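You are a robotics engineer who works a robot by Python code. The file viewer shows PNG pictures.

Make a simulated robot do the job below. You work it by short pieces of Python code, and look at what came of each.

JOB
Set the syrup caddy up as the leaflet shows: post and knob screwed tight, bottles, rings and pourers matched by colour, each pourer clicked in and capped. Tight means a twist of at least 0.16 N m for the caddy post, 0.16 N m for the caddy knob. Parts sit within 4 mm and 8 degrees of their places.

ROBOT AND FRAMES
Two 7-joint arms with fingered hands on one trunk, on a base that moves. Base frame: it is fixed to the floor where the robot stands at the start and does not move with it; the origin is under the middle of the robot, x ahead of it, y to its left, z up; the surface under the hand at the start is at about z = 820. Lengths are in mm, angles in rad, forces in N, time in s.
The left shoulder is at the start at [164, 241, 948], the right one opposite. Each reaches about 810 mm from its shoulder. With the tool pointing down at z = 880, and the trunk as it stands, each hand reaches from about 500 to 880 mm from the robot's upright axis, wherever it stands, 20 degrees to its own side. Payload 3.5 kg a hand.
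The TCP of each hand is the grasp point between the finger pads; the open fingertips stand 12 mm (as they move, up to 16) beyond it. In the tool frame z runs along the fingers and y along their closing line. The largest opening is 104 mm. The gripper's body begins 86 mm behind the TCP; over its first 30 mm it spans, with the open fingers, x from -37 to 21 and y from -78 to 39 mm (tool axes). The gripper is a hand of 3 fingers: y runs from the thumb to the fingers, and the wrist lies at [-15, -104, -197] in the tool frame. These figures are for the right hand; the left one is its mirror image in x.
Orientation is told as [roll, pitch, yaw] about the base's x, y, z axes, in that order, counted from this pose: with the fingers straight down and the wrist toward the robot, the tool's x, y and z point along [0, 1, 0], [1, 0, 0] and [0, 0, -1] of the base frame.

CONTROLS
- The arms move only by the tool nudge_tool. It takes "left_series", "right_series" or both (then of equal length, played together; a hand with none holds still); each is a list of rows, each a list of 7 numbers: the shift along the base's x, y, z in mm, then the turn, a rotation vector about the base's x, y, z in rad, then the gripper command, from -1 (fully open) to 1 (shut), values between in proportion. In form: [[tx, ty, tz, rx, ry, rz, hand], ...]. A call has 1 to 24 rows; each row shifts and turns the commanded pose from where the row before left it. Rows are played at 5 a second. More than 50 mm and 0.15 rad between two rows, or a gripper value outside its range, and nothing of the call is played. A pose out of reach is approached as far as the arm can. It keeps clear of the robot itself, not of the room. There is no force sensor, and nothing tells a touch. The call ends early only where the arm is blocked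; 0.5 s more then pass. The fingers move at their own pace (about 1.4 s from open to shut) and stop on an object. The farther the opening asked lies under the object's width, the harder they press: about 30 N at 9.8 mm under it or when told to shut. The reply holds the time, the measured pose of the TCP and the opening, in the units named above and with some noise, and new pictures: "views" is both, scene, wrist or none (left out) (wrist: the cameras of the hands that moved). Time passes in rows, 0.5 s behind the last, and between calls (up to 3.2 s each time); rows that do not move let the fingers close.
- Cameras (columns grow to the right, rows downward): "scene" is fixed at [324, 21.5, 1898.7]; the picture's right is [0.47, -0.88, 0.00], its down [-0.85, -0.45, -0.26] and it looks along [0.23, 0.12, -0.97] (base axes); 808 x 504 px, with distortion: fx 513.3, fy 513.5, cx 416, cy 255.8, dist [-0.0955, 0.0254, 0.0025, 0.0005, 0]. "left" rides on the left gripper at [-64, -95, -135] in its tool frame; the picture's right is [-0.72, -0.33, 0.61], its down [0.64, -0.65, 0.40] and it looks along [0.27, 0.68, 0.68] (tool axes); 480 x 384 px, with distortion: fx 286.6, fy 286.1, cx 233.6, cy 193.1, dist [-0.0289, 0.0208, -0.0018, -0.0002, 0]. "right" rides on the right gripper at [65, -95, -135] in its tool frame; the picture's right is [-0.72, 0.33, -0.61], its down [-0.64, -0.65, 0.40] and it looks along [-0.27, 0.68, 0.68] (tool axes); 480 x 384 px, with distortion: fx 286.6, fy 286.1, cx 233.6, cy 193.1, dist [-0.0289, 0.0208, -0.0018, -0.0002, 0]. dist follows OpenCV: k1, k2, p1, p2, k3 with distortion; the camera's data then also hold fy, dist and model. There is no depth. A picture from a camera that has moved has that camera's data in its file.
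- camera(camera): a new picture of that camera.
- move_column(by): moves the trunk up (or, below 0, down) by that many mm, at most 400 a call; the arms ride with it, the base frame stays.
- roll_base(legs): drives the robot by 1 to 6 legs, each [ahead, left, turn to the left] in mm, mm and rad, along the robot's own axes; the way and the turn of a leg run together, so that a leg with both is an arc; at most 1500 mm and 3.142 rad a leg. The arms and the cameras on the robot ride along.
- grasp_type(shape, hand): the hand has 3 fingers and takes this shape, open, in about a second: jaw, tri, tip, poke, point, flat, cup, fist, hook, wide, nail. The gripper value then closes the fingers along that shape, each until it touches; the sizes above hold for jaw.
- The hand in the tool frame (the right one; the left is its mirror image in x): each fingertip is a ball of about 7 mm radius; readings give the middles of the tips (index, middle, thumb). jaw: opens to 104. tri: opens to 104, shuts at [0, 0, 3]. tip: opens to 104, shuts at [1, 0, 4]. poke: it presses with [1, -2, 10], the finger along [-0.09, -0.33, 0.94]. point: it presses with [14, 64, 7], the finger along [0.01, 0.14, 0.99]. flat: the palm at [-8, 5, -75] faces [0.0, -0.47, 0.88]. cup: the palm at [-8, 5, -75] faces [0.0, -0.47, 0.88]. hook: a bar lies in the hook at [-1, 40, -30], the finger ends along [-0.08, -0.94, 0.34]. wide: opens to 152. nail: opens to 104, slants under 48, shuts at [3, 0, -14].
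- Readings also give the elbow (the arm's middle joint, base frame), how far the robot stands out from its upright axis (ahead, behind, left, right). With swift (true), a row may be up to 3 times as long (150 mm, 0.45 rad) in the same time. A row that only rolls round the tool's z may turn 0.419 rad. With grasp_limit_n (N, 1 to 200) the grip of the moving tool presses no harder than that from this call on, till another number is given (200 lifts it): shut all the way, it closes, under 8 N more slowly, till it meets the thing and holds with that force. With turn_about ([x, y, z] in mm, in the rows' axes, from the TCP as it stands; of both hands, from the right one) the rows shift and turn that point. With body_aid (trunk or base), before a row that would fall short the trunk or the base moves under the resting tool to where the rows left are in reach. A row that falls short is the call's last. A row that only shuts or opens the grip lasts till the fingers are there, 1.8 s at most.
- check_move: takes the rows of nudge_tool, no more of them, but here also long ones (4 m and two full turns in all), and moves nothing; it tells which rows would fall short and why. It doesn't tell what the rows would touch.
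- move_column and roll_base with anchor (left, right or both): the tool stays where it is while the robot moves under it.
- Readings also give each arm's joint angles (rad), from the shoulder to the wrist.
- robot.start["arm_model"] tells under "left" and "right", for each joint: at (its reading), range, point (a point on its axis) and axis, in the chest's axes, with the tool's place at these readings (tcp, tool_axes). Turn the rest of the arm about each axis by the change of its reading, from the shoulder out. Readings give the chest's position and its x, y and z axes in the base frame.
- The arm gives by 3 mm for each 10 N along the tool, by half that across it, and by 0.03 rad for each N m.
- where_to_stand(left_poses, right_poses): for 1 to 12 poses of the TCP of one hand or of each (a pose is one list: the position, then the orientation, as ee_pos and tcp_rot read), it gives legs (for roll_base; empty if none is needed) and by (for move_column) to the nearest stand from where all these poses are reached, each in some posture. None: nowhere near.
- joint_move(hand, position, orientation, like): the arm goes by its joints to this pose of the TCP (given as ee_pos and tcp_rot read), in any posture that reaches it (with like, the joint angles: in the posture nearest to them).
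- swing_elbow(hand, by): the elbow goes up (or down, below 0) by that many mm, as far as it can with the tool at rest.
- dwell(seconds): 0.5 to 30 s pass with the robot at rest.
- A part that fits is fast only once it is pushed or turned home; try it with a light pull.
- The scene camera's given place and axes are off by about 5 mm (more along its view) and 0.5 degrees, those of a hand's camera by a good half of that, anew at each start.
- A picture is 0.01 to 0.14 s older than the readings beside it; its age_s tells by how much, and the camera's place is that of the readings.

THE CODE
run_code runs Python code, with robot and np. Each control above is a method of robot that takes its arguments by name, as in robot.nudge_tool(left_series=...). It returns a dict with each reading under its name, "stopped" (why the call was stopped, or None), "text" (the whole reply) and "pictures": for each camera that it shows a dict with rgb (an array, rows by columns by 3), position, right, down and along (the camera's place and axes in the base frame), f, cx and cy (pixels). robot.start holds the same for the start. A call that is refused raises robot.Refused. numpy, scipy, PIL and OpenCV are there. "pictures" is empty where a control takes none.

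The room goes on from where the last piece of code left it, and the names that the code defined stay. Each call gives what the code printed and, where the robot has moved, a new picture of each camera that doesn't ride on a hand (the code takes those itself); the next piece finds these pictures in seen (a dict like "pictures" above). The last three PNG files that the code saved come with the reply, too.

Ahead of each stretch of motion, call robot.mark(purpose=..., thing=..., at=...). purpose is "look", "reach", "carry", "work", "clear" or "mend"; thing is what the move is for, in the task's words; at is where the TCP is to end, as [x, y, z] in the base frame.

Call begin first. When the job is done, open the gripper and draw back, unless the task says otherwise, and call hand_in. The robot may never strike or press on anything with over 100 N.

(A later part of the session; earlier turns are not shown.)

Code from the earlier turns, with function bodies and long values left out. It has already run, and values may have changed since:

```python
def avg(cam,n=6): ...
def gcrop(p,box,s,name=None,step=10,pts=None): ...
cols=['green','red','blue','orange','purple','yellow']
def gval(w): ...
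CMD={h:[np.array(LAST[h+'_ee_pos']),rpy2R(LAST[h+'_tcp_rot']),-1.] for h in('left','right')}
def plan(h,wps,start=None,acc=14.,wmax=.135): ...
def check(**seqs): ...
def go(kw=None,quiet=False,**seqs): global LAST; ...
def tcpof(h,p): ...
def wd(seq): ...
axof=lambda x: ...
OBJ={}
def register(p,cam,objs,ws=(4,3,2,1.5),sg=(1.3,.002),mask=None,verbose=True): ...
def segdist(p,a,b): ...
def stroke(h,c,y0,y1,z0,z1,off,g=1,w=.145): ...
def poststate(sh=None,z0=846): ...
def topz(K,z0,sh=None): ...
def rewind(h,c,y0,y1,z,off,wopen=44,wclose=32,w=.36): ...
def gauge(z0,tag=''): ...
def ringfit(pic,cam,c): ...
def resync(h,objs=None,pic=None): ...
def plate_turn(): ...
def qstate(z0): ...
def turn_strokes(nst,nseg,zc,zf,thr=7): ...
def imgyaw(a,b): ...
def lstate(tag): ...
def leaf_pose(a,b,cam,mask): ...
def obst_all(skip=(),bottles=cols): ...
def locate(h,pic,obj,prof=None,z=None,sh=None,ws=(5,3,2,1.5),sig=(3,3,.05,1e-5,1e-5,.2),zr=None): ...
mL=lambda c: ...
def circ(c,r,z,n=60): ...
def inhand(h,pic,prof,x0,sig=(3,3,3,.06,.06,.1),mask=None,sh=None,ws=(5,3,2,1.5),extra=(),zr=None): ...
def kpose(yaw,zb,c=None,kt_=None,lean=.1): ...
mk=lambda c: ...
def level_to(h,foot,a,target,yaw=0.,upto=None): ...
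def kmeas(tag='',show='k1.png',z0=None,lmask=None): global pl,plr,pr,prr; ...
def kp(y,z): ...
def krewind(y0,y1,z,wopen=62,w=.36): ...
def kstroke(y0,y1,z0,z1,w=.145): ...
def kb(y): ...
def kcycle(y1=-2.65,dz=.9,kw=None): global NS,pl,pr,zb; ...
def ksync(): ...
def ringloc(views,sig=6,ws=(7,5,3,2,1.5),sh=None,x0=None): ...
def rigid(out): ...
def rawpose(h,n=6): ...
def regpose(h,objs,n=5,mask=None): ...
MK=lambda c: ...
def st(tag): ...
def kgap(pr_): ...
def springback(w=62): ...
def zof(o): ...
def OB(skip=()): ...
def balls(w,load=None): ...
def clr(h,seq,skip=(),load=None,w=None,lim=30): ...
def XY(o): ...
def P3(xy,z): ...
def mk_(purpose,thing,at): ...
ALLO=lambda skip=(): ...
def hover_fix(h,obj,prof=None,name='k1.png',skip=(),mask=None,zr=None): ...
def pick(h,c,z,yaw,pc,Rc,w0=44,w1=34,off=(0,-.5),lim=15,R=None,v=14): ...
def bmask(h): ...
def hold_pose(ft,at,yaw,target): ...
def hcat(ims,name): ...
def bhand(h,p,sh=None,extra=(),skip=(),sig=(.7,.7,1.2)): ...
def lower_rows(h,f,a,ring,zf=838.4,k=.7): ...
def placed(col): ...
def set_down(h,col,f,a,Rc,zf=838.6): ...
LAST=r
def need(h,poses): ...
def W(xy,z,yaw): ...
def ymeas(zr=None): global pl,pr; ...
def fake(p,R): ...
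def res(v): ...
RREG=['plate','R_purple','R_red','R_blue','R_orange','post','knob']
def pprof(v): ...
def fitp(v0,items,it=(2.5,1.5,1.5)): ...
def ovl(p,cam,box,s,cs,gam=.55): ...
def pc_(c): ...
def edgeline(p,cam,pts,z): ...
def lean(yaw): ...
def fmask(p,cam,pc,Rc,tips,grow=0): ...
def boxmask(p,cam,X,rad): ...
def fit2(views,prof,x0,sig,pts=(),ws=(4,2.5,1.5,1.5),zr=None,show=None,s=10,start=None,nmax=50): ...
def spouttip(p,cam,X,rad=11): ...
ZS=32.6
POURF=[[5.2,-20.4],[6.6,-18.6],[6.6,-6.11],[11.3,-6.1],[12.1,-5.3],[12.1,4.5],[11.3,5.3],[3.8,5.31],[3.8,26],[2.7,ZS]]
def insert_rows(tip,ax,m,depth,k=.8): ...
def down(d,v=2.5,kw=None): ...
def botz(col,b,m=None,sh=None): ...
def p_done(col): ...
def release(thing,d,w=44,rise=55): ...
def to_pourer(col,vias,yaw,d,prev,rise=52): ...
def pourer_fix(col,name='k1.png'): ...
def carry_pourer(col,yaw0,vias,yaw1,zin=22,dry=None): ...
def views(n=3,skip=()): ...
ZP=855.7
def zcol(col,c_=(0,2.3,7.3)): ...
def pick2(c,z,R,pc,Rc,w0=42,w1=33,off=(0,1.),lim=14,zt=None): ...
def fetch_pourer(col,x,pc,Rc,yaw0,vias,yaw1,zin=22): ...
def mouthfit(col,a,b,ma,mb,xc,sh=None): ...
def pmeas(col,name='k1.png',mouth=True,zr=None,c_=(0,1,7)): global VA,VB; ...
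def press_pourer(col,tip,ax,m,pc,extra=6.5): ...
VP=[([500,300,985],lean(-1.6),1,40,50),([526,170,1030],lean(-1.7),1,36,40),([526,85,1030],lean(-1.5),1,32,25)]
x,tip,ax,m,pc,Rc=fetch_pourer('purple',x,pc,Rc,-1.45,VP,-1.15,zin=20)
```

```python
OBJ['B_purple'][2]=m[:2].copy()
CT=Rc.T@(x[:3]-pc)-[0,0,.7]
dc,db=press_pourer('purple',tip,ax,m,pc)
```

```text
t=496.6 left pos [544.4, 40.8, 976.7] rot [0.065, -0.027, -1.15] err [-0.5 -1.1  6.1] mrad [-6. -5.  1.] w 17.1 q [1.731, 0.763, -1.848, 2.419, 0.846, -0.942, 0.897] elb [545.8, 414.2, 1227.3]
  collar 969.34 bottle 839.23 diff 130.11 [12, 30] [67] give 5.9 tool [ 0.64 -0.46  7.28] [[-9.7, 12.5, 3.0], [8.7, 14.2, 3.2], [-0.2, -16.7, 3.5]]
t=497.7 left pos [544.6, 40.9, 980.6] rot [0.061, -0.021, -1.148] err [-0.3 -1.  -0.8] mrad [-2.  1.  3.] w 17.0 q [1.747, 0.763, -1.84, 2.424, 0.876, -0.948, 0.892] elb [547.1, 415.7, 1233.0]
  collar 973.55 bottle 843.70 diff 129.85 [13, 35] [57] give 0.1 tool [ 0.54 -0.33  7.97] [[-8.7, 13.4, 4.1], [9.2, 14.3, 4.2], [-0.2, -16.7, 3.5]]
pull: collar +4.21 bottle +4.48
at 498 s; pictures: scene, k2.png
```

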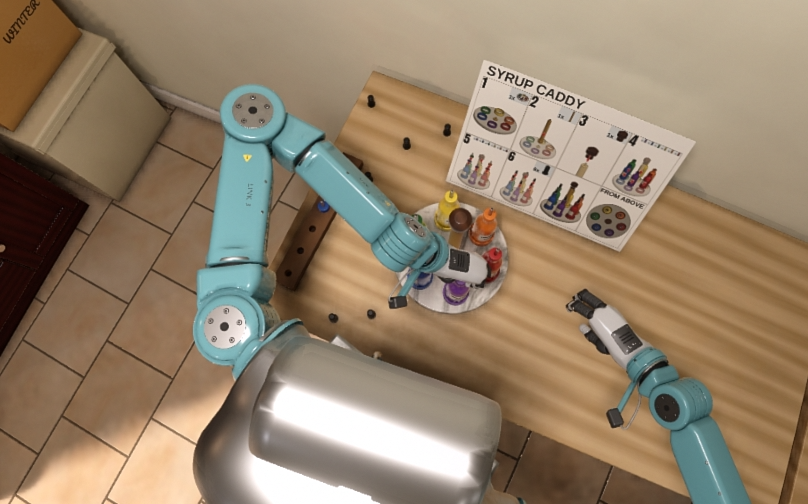

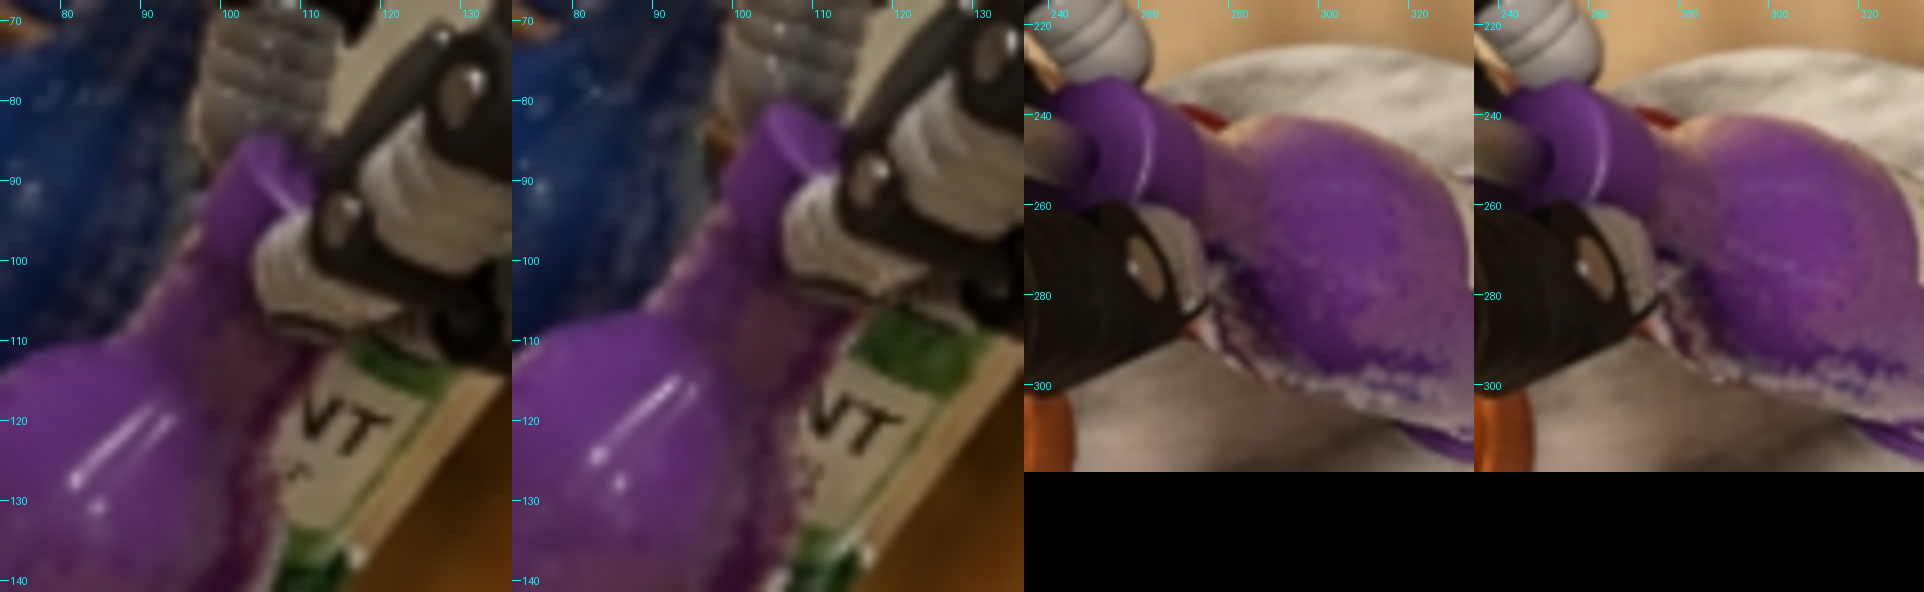

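```python
p_done('purple')
r=to_pourer('blue',[([526,95,1036],lean(-1.5),gval(44),40,25),([532,200,1025],lean(-1.65),gval(44),45,40)],-1.45,4.2,'purple',rise=52)
x,pc,Rc=pourer_fix('blue','k2.png')
x,tip,ax,m,pc,Rc=fetch_pourer('blue',x,pc,Rc,-1.45,[([560,300,985],lean(-1.5),1,40,50),([538,185,1024],lean(-1.5),1,36,30)],-1.45,zin=20)
```

```text
15 {'knob': (24, 0, 11), 'B_purple_n': (16, 0, 7), 'P_purple': (9, 0, 7), 'P_purple_s': (16, 3, 3), 'P_blue_s': (21, 14, 7)} [258, 255, 252, 249, 249, 251, 257, 270, 286, 307, 332, 359, 379, 388, 392]
every row is in reach
t=502.7 left pos [575.7, 385.1, 903.7] rot [0.038, -0.037, -1.455] err [ 1.3 -0.3  1.7] mrad [ 3.  2. -5.] w 45.7 q [1.63, 1.681, -1.948, 1.869, 2.196, -0.916, -1.491] elb [324.4, 565.5, 1212.9]
blue [574.53 382.64 849.63] shift [ 0.1  -2.78] [57] 0.17 score 73 | tcp-cmd [ 0.15 -1.16  1.64]
15 {'B_blue_n': (4, 14, 17), 'knob': (25, 14, 6)} 252 every row is in reach
t=504.1 left pos [576.5, 384.8, 855.4] rot [0.038, -0.041, -1.446] err [ 2.1  1.2 -0.1] mrad [-1.  2.  4.] w 39.6 q [1.545, 1.595, -2.037, 1.789, 2.292, -0.771, -1.634] elb [347.3, 558.9, 1205.8]
z 855.4 trim 0.8
t=510.1 left pos [575.6, 383.9, 856.8] rot [0.038, -0.037, -1.446] err [1.2 0.3 0.5] mrad [3. 2. 4.] w 17.9 q [1.546, 1.599, -2.033, 1.792, 2.286, -0.775, -1.628] elb [346.2, 559.2, 1207.3]
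[[-9.0, 13.8, 4.6], [9.8, 11.6, 3.3], [1.1, -22.1, 2.0]]
span 34.8
Traceback (most recent call last):
  File "code175", line 4, in <module>
    x,tip,ax,m,pc,Rc=fetch_pourer('blue',x,pc,Rc,-1.45,[([560,300,985],lean(-1.5),1,40,50),([538,185,1024],lean(-1.5),1,36,30)],-1.45,zin=20)
                     ~~~~~~~~~~~~^^^^^^^^^^^^^^^^^^^^^^^^^^^^^^^^^^^^^^^^^^^^^^^^^^^^^^^^^^^^^^^^^^^^^^^^^^^^^^^^^^^^^^^^^^^^^^^^^^^^^^^^^^^^
  File "code169", line 11, in fetch_pourer
    assert 27.5<span<33.5
           ^^^^^^^^^^^^^^
AssertionError
at 510 s; pictures: scene, k2.png
```

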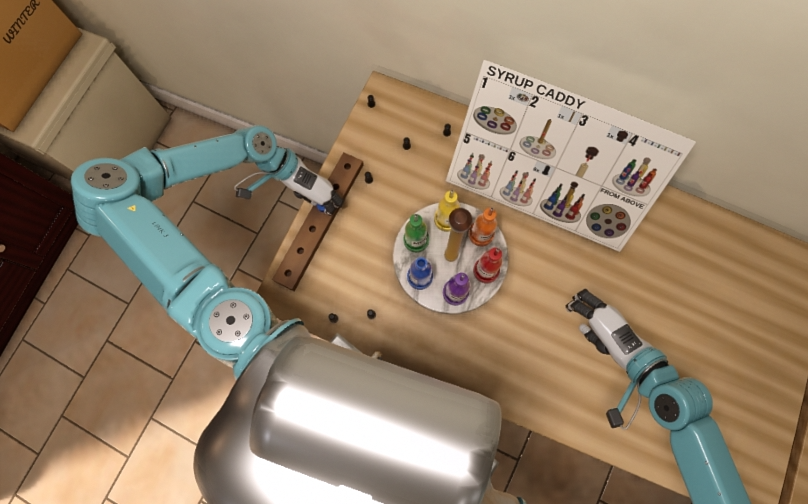

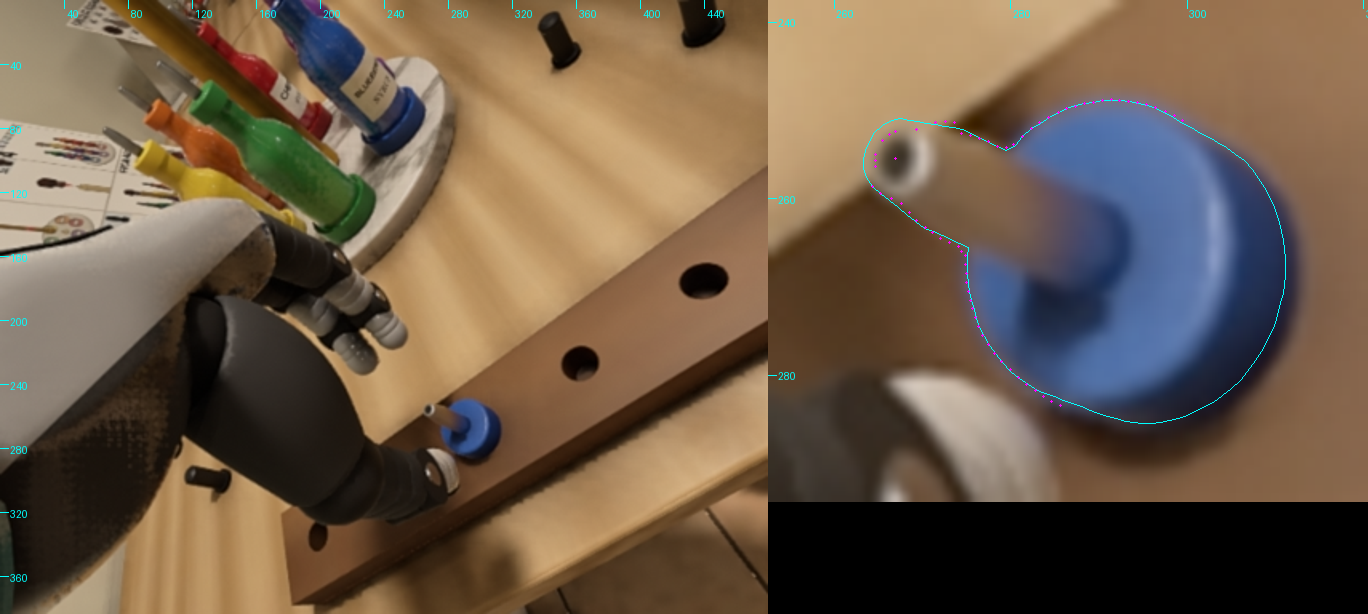

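```python
pa=avg('left',4);pc,Rc=tcpof('left',pa);print(pc,LAST['left_fingertips'])
hcat([gcrop(pa,(190,190,330,320),7,step=20),gcrop(avg('scene',3),(290,140,385,240),9,step=10)],'k1.png')
```

```text
[575.1  384.22 854.97] [[-9.0, 13.8, 4.6], [9.8, 11.6, 3.3], [1.1, -22.1, 2.0]]
at 514 s; pictures: k1.png
```

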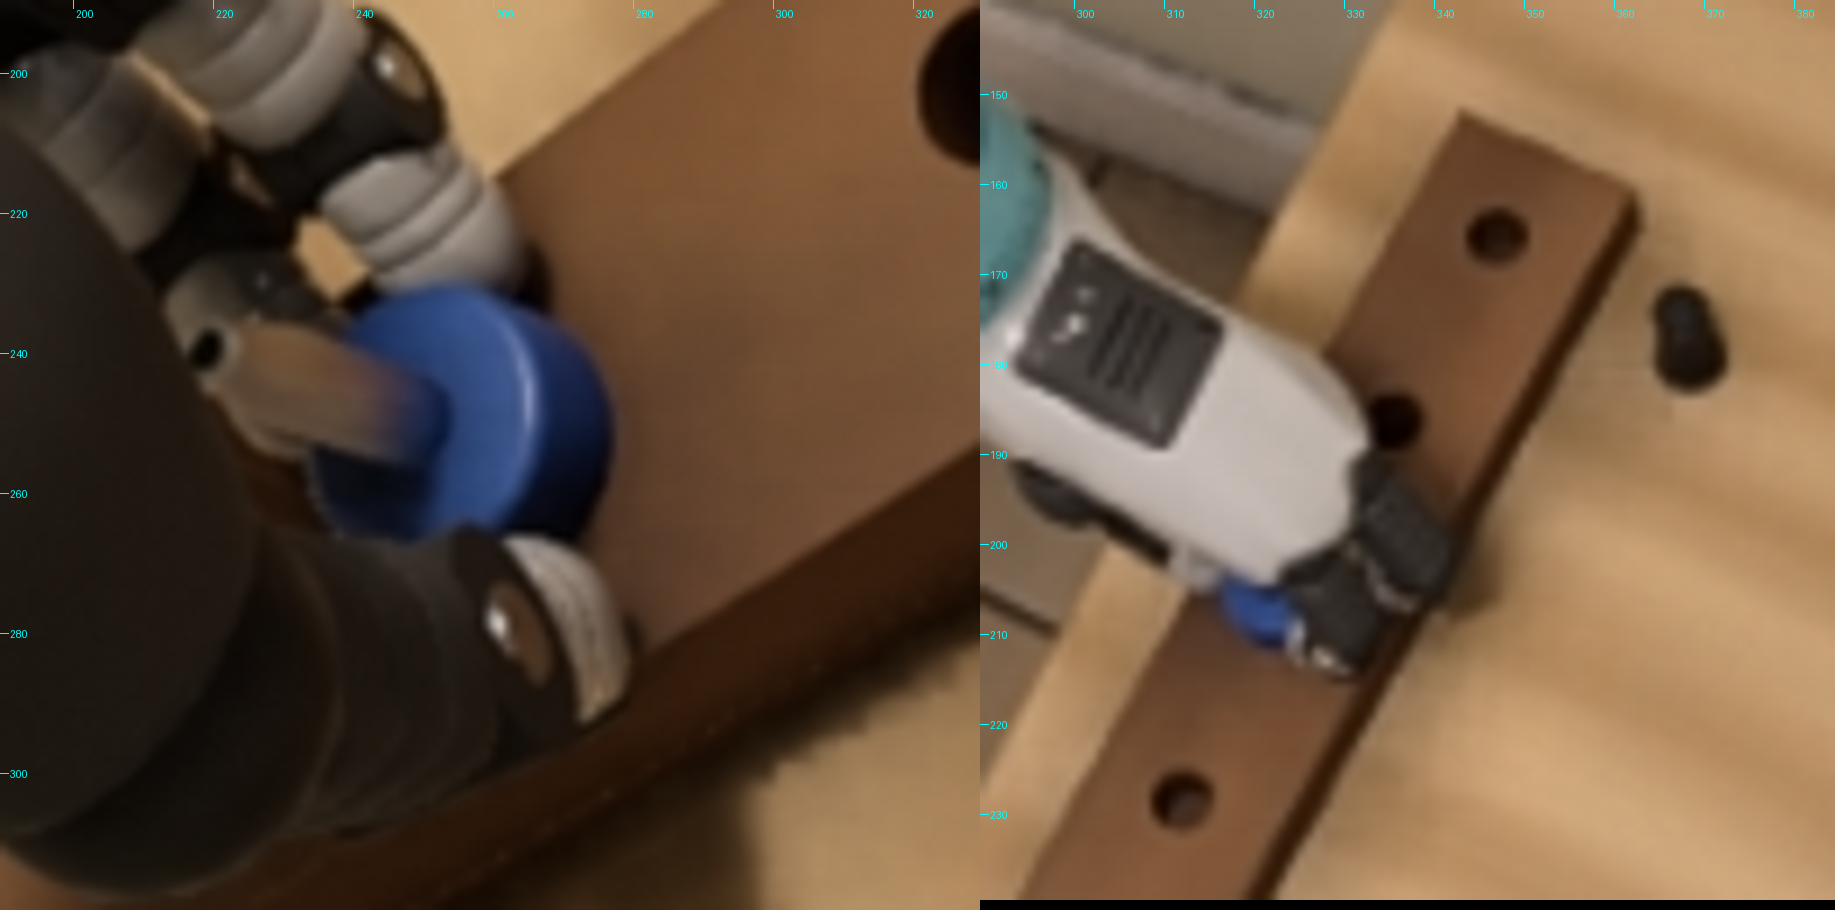

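```python
p1=CMD['left'][0]+[0,0,1.9];mk_('mend','blue pourer',p1)
r=go(left=[(p1,CMD['left'][1],1.)]*3);T=np.array(r['left_fingertips']);span=T[:2,1].mean()-T[2,1];print(T.tolist(),span)
pa=avg('left',3);gcrop(pa,(190,190,330,320),6,'k2.png',step=20)
VB_=[([560,300,985],lean(-1.5),1,40,50),([538,185,1024],lean(-1.5),1,36,30)]
```

```text
t=514.6 left pos [574.7, 384.0, 858.0] rot [0.038, -0.037, -1.446] err [ 0.3  0.4 -0.2] mrad [3. 2. 4.] w 16.2 q [1.548, 1.604, -2.028, 1.801, 2.279, -0.778, -1.62] elb [344.2, 562.9, 1206.9]
[[-9.0, 13.8, 4.6], [9.0, 12.3, 2.5], [0.5, -18.8, 2.0]] 31.85
at 515 s; pictures: scene, k2.png
```

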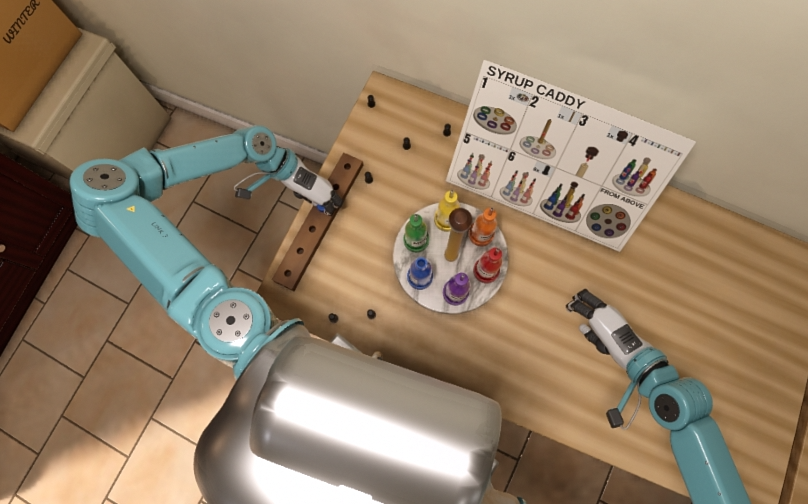

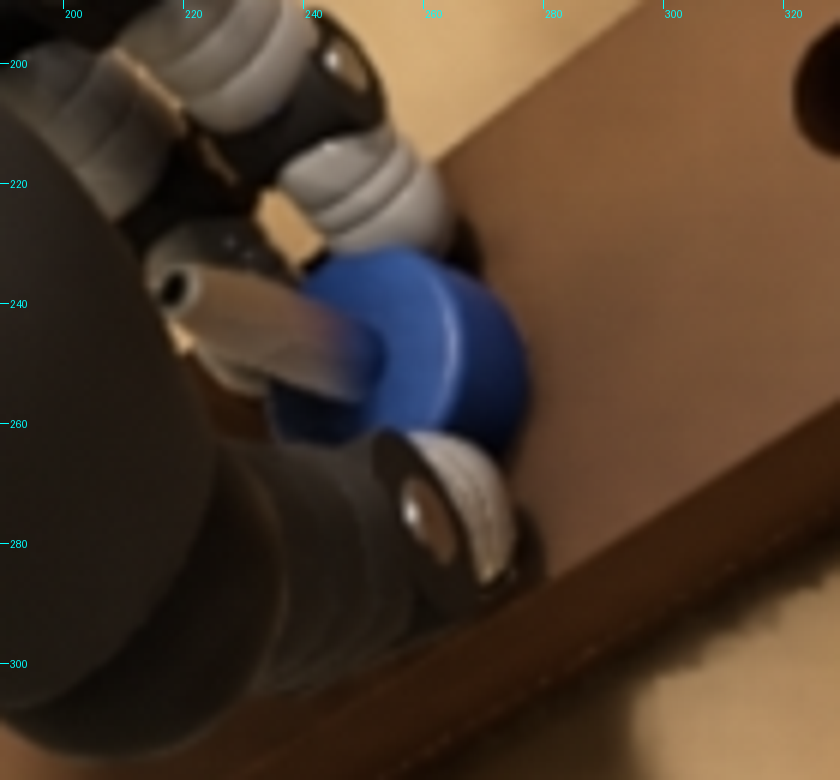

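```python
x,tip,ax,m,pc,Rc=carry_pourer('blue',-1.45,VB_,-1.45,20)
```

```text
15 {'B_blue_n': (4, 14, 17), 'knob': (25, 14, 6)} 252 every row is in reach
t=518.0 left pos [539.1, 124.3, 1001.4] rot [0.036, -0.041, -1.447] err [ 1.1  0.8 -0.5] mrad [-1.  4.  3.] w 16.0 q [1.728, 1.178, -1.738, 2.44, 1.461, -0.789, -0.021] elb [465.5, 506.4, 1223.2]
[[-9.0, 13.8, 4.6], [8.7, 11.2, 2.6], [-0.2, -19.0, 2.8]]
collar [537.04 123.61 993.24] tilt [ 5.22 91.62] plug end [536.93 121.74 972.93] [17, 42] 0.32 tipscore 44 | tool [-0.76  0.02  7.47] [ 0.05 -0.05 -1.  ] tcp-cmd [-0.49  0.5  -1.21]
hole [538.22 122.6 ] 1.00 mouth [538.37 121.67 963.05] [25, 35] 0.24
plug-mouth [-1.44  0.07  9.88]
at 518 s; pictures: scene, k1.png
```

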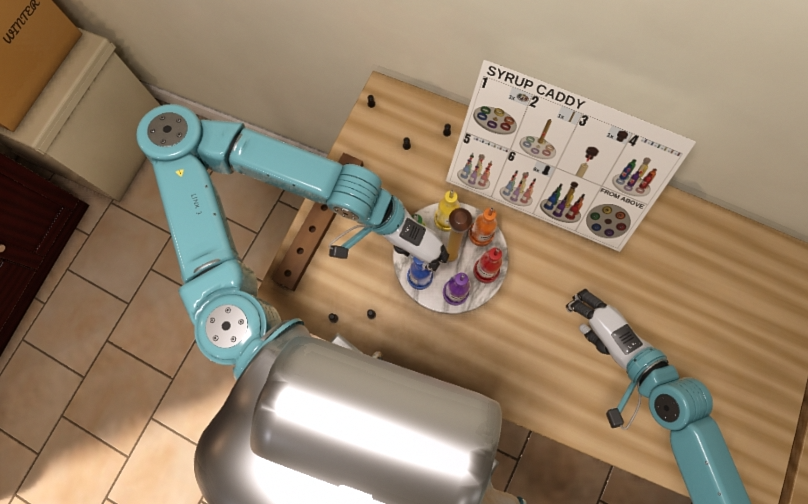

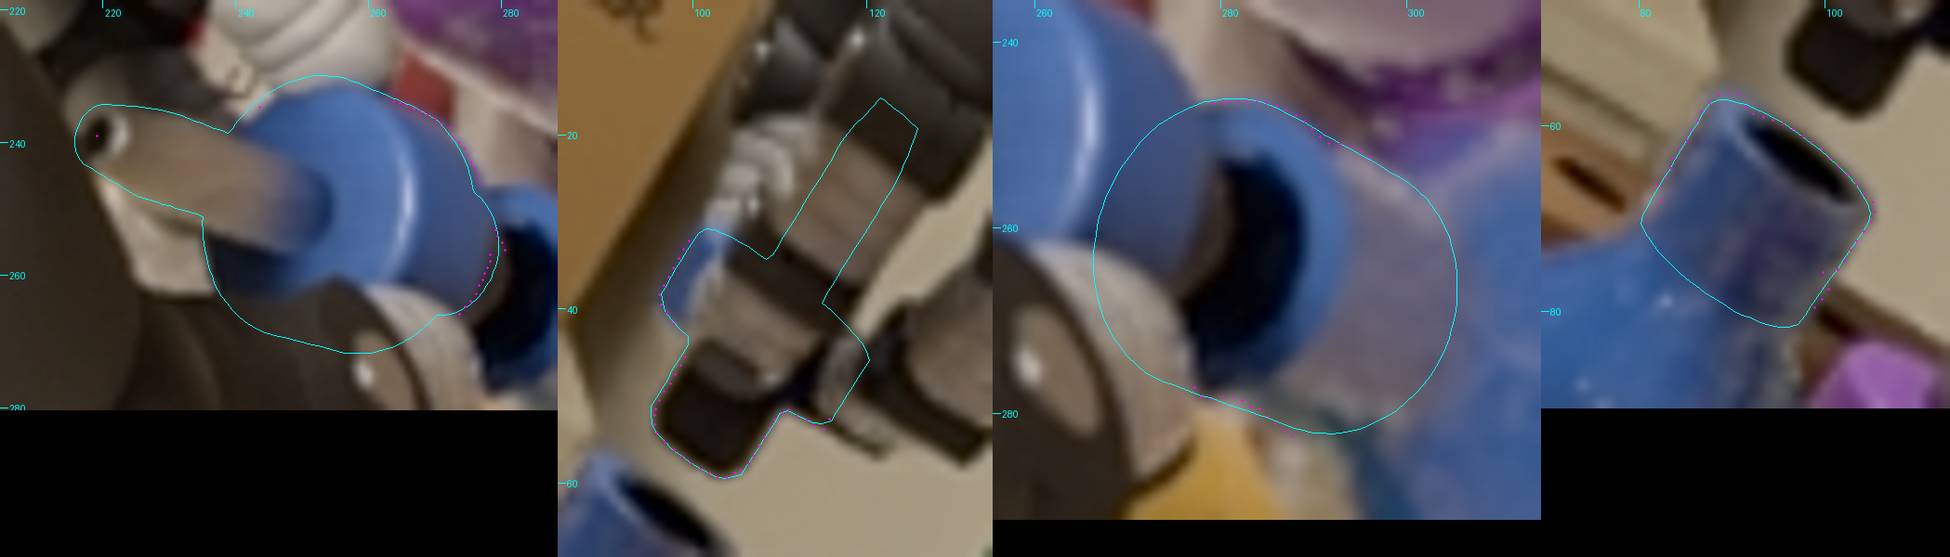

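```python
a,b,pc,Rc,ma,mb=views(5);T=LAST['left_fingertips'];ma2=fmask(a,'left',pc,Rc,T,-1.5);sh=[]
uv,sc=spouttip(a,'left',x[:3]+ZS*ax,4)
x,n,e=fit2([(a,'left',lambda c:ma2(c)|((c[:,1]<240)&(c[:,0]>240)&(c[:,0]<262))|((c[:,0]<236)&(c[:,0]>222)&(c[:,1]>243)&(c[:,1]<258))),(b,'right',lambda c:mb(c)&(c[:,0]<111))],POURF,x[:3],(2,2,2,.1,.1,.05),pts=[(a,'left',ZS,uv,4.)],ws=(2.5,1.5,1.2),start=x,show=sh)
ax=axof(x);ax/=np.linalg.norm(ax);tip=x[:3]-20.4*ax;print(x[:3],x[3:5]*1000,n,e)
m,hole=mouthfit('blue',a,b,ma,mb,x);print(tip-m);hcat(sh+[ovl(a,'left',(235,225,300,285),10,[],.55)],'k1.png')
```

```text
[537.1  124.39 993.04] [ 7.78 64.72] [51, 32] 0.3146465886077138
hole [538.22 122.6 ] 1.01 mouth [538.35 121.64 963.07] [24, 32] 0.25
[-1.4   1.43  9.61]
at 518 s; pictures: k1.png
```

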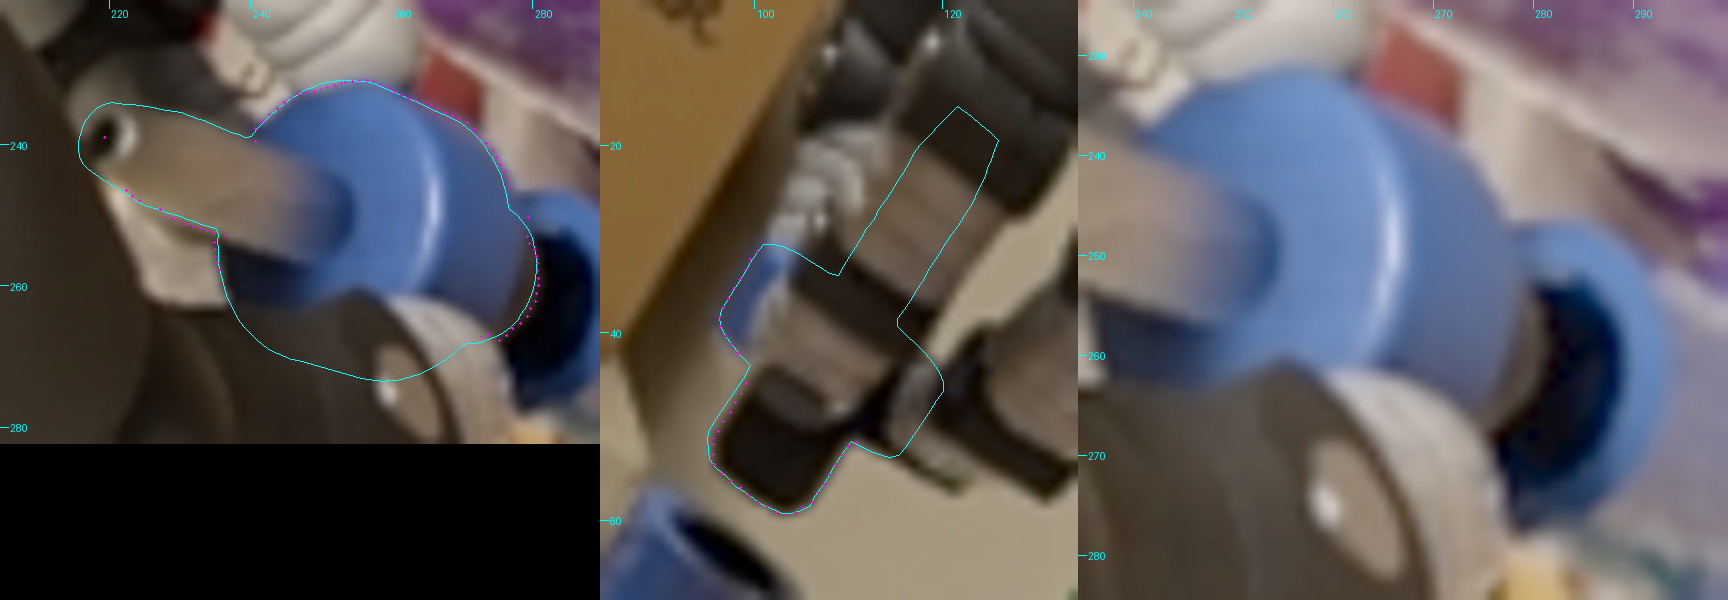

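```python
m[1]=122.0;OBJ['B_blue'][2]=m[:2].copy()
CT=Rc.T@(x[:3]-pc)-[0,0,.7]
dc,db=press_pourer('blue',tip,ax,m,pc)
```

```text
t=520.4 left pos [540.9, 121.0, 975.7] rot [0.05, 0.003, -1.447] err [1.7 0.1 4.2] mrad [-8.  1.  3.] w 16.1 q [1.676, 1.124, -1.766, 2.423, 1.337, -0.801, 0.045] elb [481.4, 497.7, 1216.2]
  collar 970.09 bottle 840.36 diff 129.73 [17, 8] [61] give 4.3 tool [-0.99 -1.88  5.72] [[-9.0, 13.8, 4.6], [8.7, 11.2, 2.6], [-0.2, -19.0, 2.8]]
t=521.3 left pos [540.2, 120.5, 980.0] rot [0.048, 0.01, -1.449] err [ 1.  -0.4 -0.6] mrad [-1.  4.  1.] w 16.0 q [1.686, 1.124, -1.758, 2.426, 1.358, -0.815, 0.042] elb [480.8, 494.9, 1215.9]
  collar 971.79 bottle 843.64 diff 128.14 [15, 9] [55] give -1.3 tool [-0.92 -1.53  7.53] [[-9.0, 13.8, 4.6], [8.7, 11.2, 2.6], [-0.2, -19.0, 2.8]]
pull: collar +1.69 bottle +3.28
at 521 s; pictures: scene, k2.png
```

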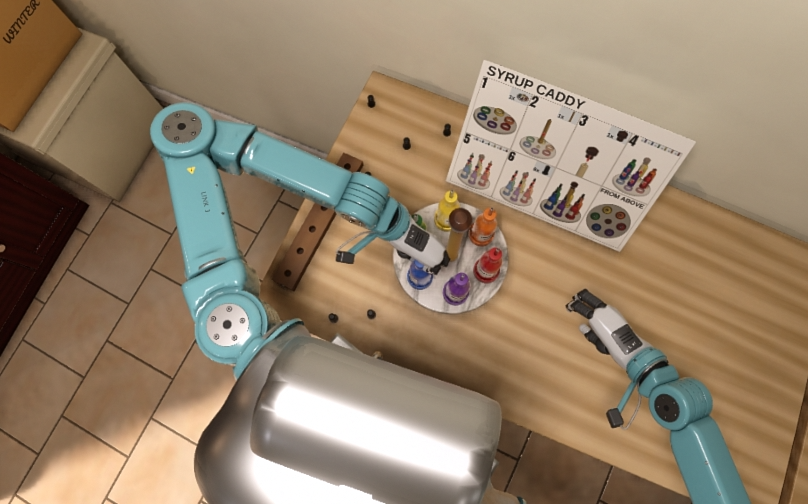

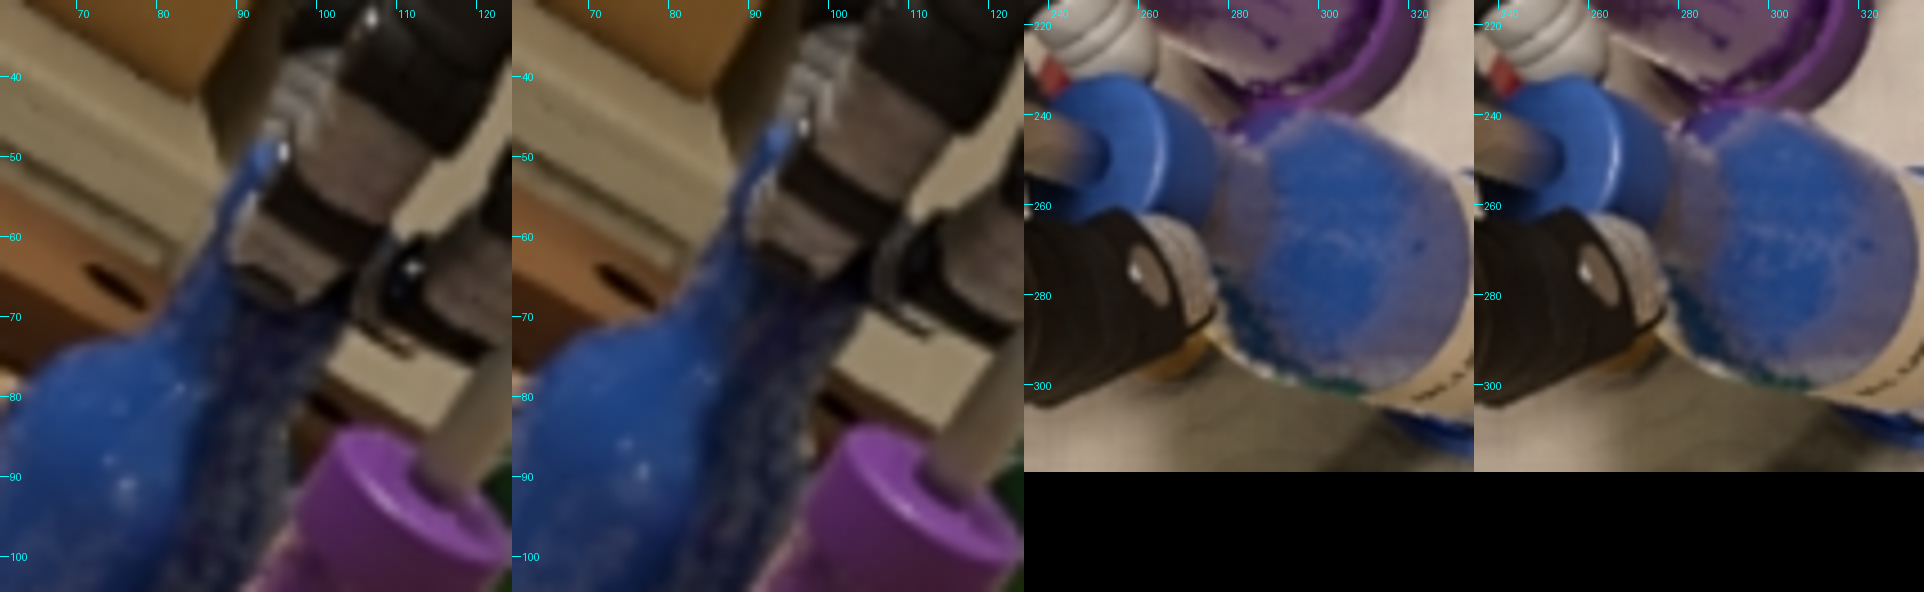

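```python
p_done('blue')
CAPP=[[8.4,0],[9.05,.6],[9.05,3.6],[6.7,5.],[6.6,29.8],[5.8,30.6]]
def wallclr(seq):
    m=1e9
    for q,Q,g in seq:
        B=balls(max(10,(1-g)*52));C=q+np.array([b[0] for b in B])@Q.T
        m=min(m,(945-(C[:,1]-313)*.105-C[:,0]-np.array([b[1] for b in B])).min())
    return int(m)
def to_cap(k,vias,yaw,d,prev,thing,rise=52,w=40,appr=(0,0,50)):
    p0,R0_=CMD['left'][:2];p1=p0+[0,0,-d];c=XY(k)
    s=plan('left',[(p1+[0,0,rise],R0_,gval(w),25,16)]+vias+[(P3(c,873)+appr,lean(yaw),gval(40),45,28),(P3(c,873),lean(yaw),gval(40),25)],start=[p1,R0_,gval(w)])
    cl_=clr('left',s);n,t=check(left=s+[(P3(c,843),lean(yaw),0)]);print(len(s),cl_,min(wd(s)),'wall',wallclr(s),t)
    assert t.startswith('every') and min([v[0] for k_,v in cl_.items() if prev not in k_]+[99])>10 and wallclr(s)>8
    release(prev+' '+thing,d,w,rise)
    mk_('reach','cap',P3(c,843));return go(left=s)
def cap_fix(k,name='k1.png'):
    q=avg('left',4);sh=[];pc,Rc=tcpof('left',q);dz=.5*(LAST['left_ee_pos'][2]-.4-pc[2]);q=dict(q);q['position']=q['position']+[0,0,dz];pc=pc+[0,0,dz]
    c0=P3(XY(k),820);m=fmask(q,'left',pc,Rc,LAST['left_fingertips'])
    x,n,e=fit2([(q,'left',m)],CAPP,c0,(3,3,.2,.002,.002,.1),ws=(6,4,2.5,1.5),show=sh)
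    print(k,x[:3],'shift',x[:2]-c0[:2],n,round(e,2),'| tcp-cmd',pc-CMD['left'][0])
    hcat([gcrop(q,(0,0,480,384),1.6,step=40)]+sh,name);assert n[0]>25;return x,pc,Rc
r=to_cap('c6',[([505,135,1030],lean(-2.05),gval(40),45,20)],-2.3,3.3,'blue','pourer',w=44,appr=(22,-8,70))
x,pc,Rc=cap_fix('c6')
pr=avg('right',4);gcrop(pr,(60,20,260,200),6,'k2.png',step=20)
```

```text
14 {'knob': (19, 0, 10), 'B_blue_n': (16, 0, 7), 'P_blue': (8, 0, 7), 'P_blue_s': (15, 0, 7), 'P_purple': (26, 0, 4), 'P_purple_s': (23, 0, 5), 'c6': (19, 13, 7)} 255 wall 332 every row is in reach
t=525.9 left pos [422.0, 177.5, 871.8] rot [0.034, -0.041, -2.299] err [ 1.4  0.5 -1.2] mrad [3. 5. 1.] w 39.8 q [1.374, 1.189, -1.918, 2.372, 1.665, -0.829, -1.196] elb [450.1, 509.6, 1169.9]
c6 [421.41 178.5  820.07] shift [0.76 1.48] [52] 0.55 | tcp-cmd [ 1.72  1.55 -2.09]
at 526 s; pictures: scene, k1.png, k2.png
```

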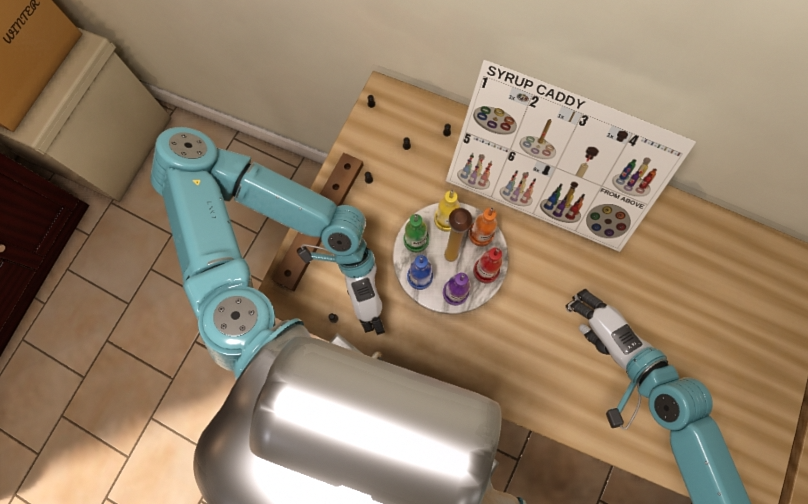

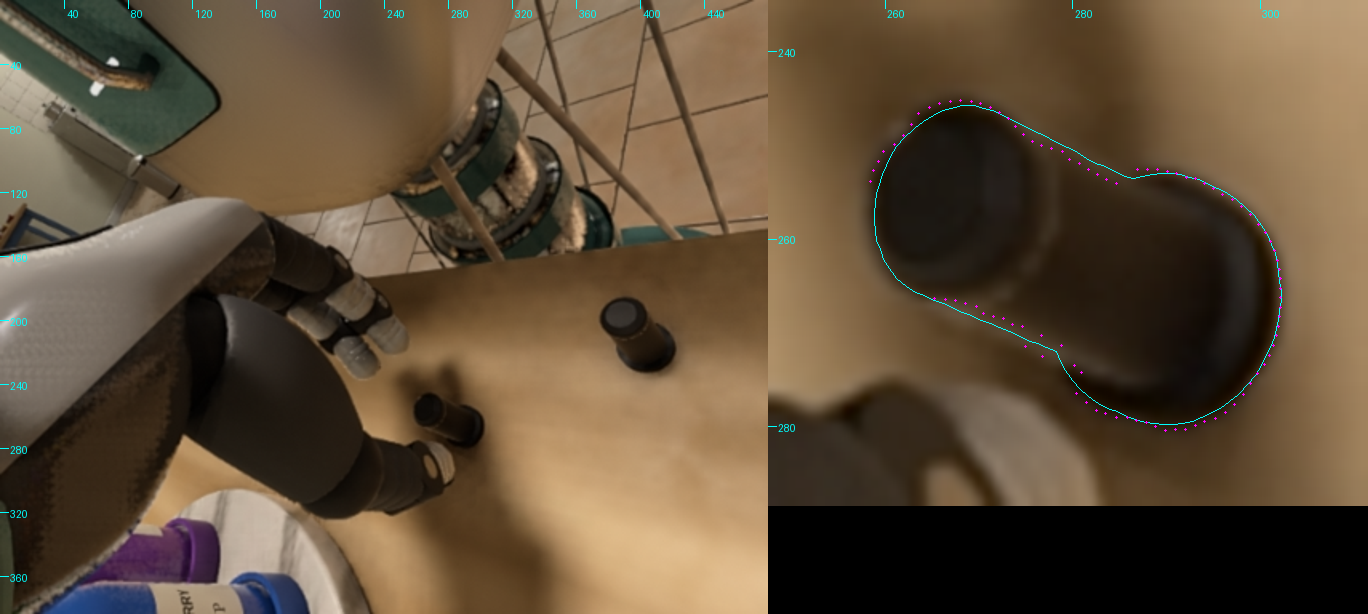

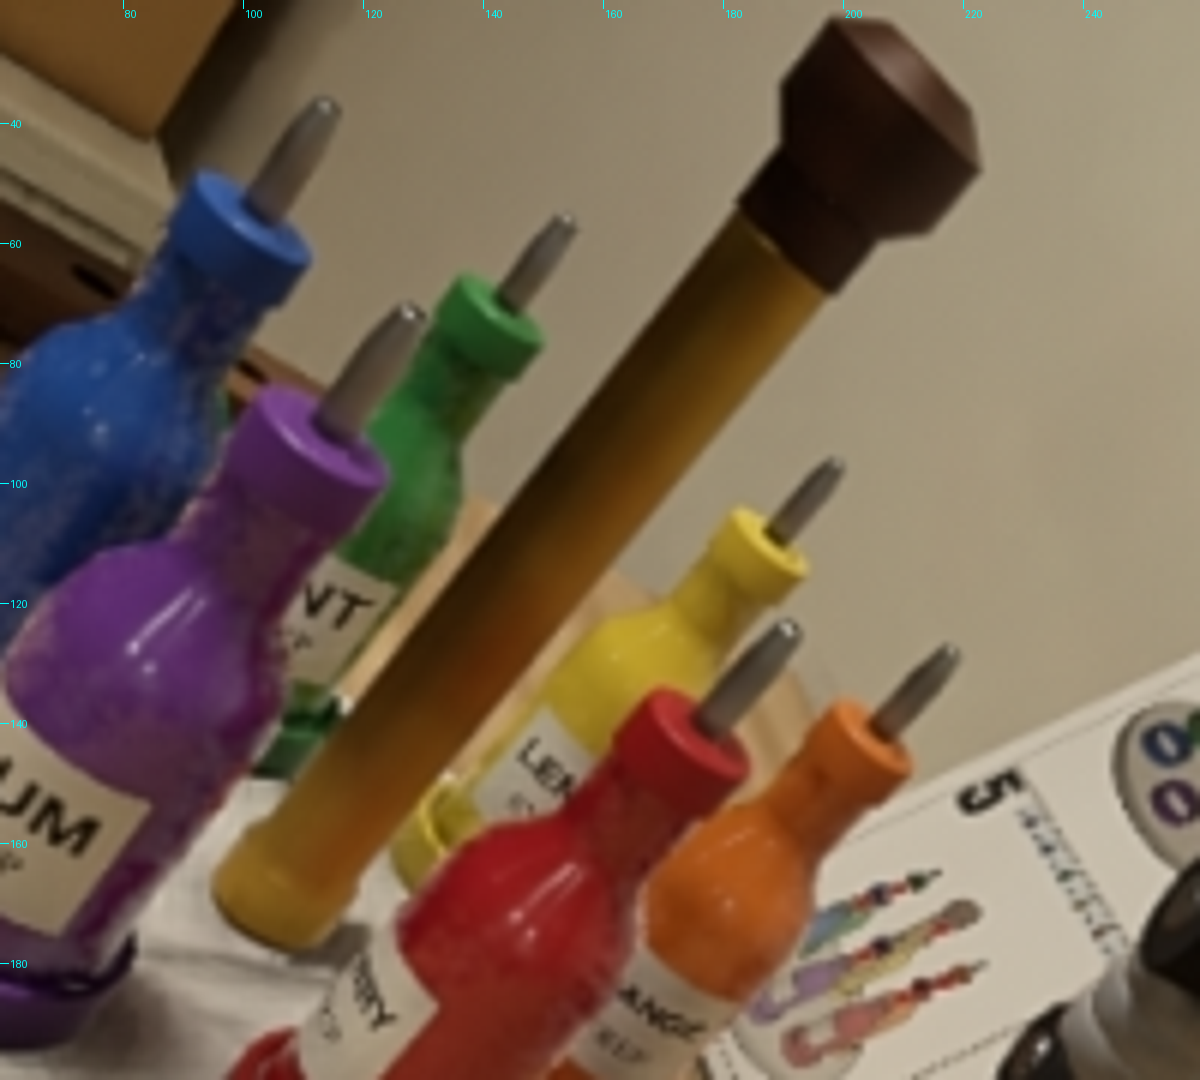

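```python
ps=avg('scene',5);prr=register(pr,'right',RREG,verbose=False);SP={}
for col in cols:
    y,n,e=fit2([(prr,'right',None),(ps,'scene',None)],POURF[3:],P3(XY('B_'+col),969.5),(1.2,1.2,1.5,.004,.004,.05),ws=(2.5,1.5,1.2),zr=(-5.5,40));SP[col]=y[:3]
    print(col,y[:3],y[:2]-XY('R_'+col),n,round(e,2))
r=pick2(x[:2],842.3,lean(-2.3),pc,Rc,w0=36,w1=24,off=(0,.5),lim=9)
pa=avg('left',3);gcrop(pa,(190,190,330,320),7,'k1.png',step=20)
```

```text
green [605.7  171.19 969.42] [-0.2   2.06] [54, 23] 0.12
red [618.94   7.22 969.59] [1.25 1.35] [67, 32] 0.17
blue [538.91 123.69 969.69] [0.6  0.49] [71, 27] 0.16
orange [684.97  51.91 969.3 ] [-0.52  0.02] [53, 27] 0.13
purple [545.18  41.26 969.94] [ 0.84 -0.31] [79, 25] 0.17
yellow [680.9  134.24 969.62] [1.27 0.77] [49, 19] 0.17
t=527.2 left pos [421.1, 178.8, 843.9] rot [0.041, -0.042, -2.297] err [-0.6 -0.1  1.6] mrad [-2.  1.  3.] w 33.5 q [1.304, 1.161, -1.941, 2.311, 1.621, -0.77, -1.239] elb [452.0, 505.8, 1158.0]
z 843.3 trim -1.0
t=529.2 left pos [420.9, 178.1, 843.4] rot [0.043, -0.044, -2.296] err [-0.8 -0.8  2.1] mrad [-5.  0.  4.] w 6.6 q [1.3, 1.159, -1.941, 2.309, 1.62, -0.768, -1.241] elb [456.2, 507.3, 1158.4]
[[-8.1, 3.3, 2.9], [8.6, 12.2, 4.2], [-0.5, -9.7, 3.1]]
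at 529 s; pictures: scene, k1.png
```

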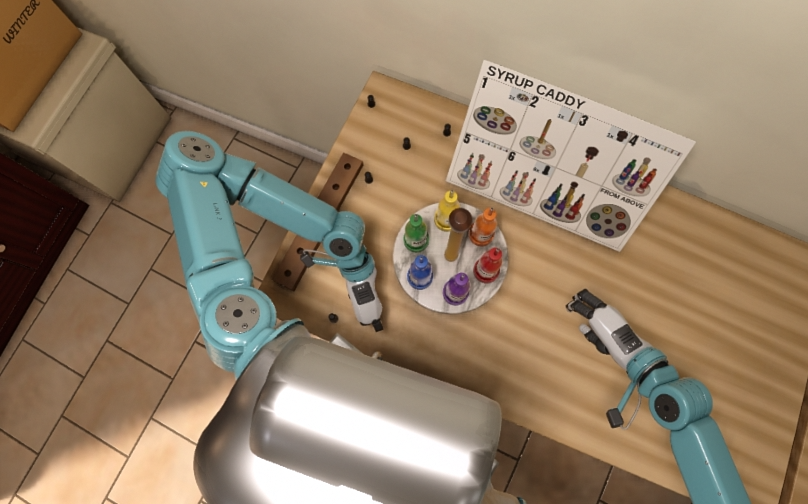

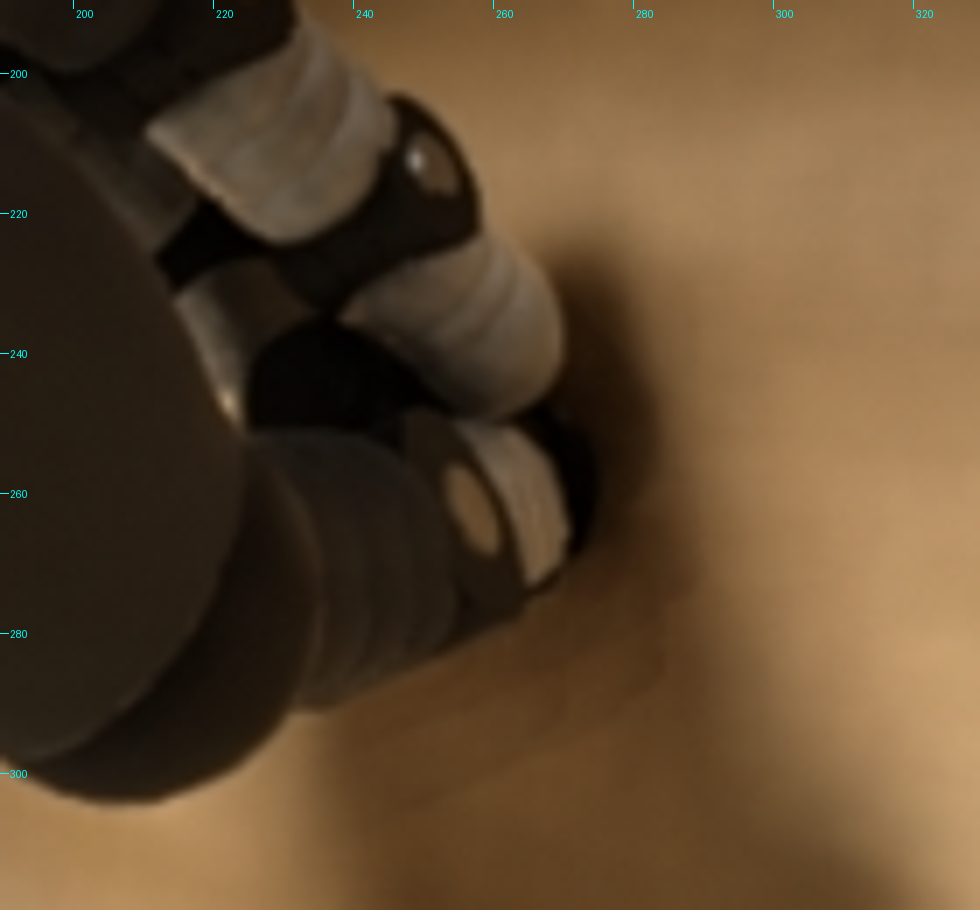

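```python
pa=avg('left',8);pc,Rc=tcpof('left',pa);print(pc,LAST['left_ee_pos'],'cap at hover in tool frame now',Rc.T@(P3(x,839.5)-pc))
def capc(c,col):return [(circ(c,9.05,820.5,40),col),(circ(c,6.6,850,30),col)]
c1=(pc+Rc@[3.6,1.4,3.5])[:2];c2=(pc+Rc@[0,0,3.5])[:2]
hcat([ovl(pa,'left',(210,220,290,290),12,capc(c1,'cyan')+capc(c2,'yellow'),.4),ovl(pa,'left',(210,220,290,290),12,[],.4)],'k1.png')
```

```text
[419.13 179.51 841.96] [420.9, 178.1, 843.4] cap at hover in tool frame now [ 2.27 -0.86  2.52]
at 529 s; pictures: k1.png
```

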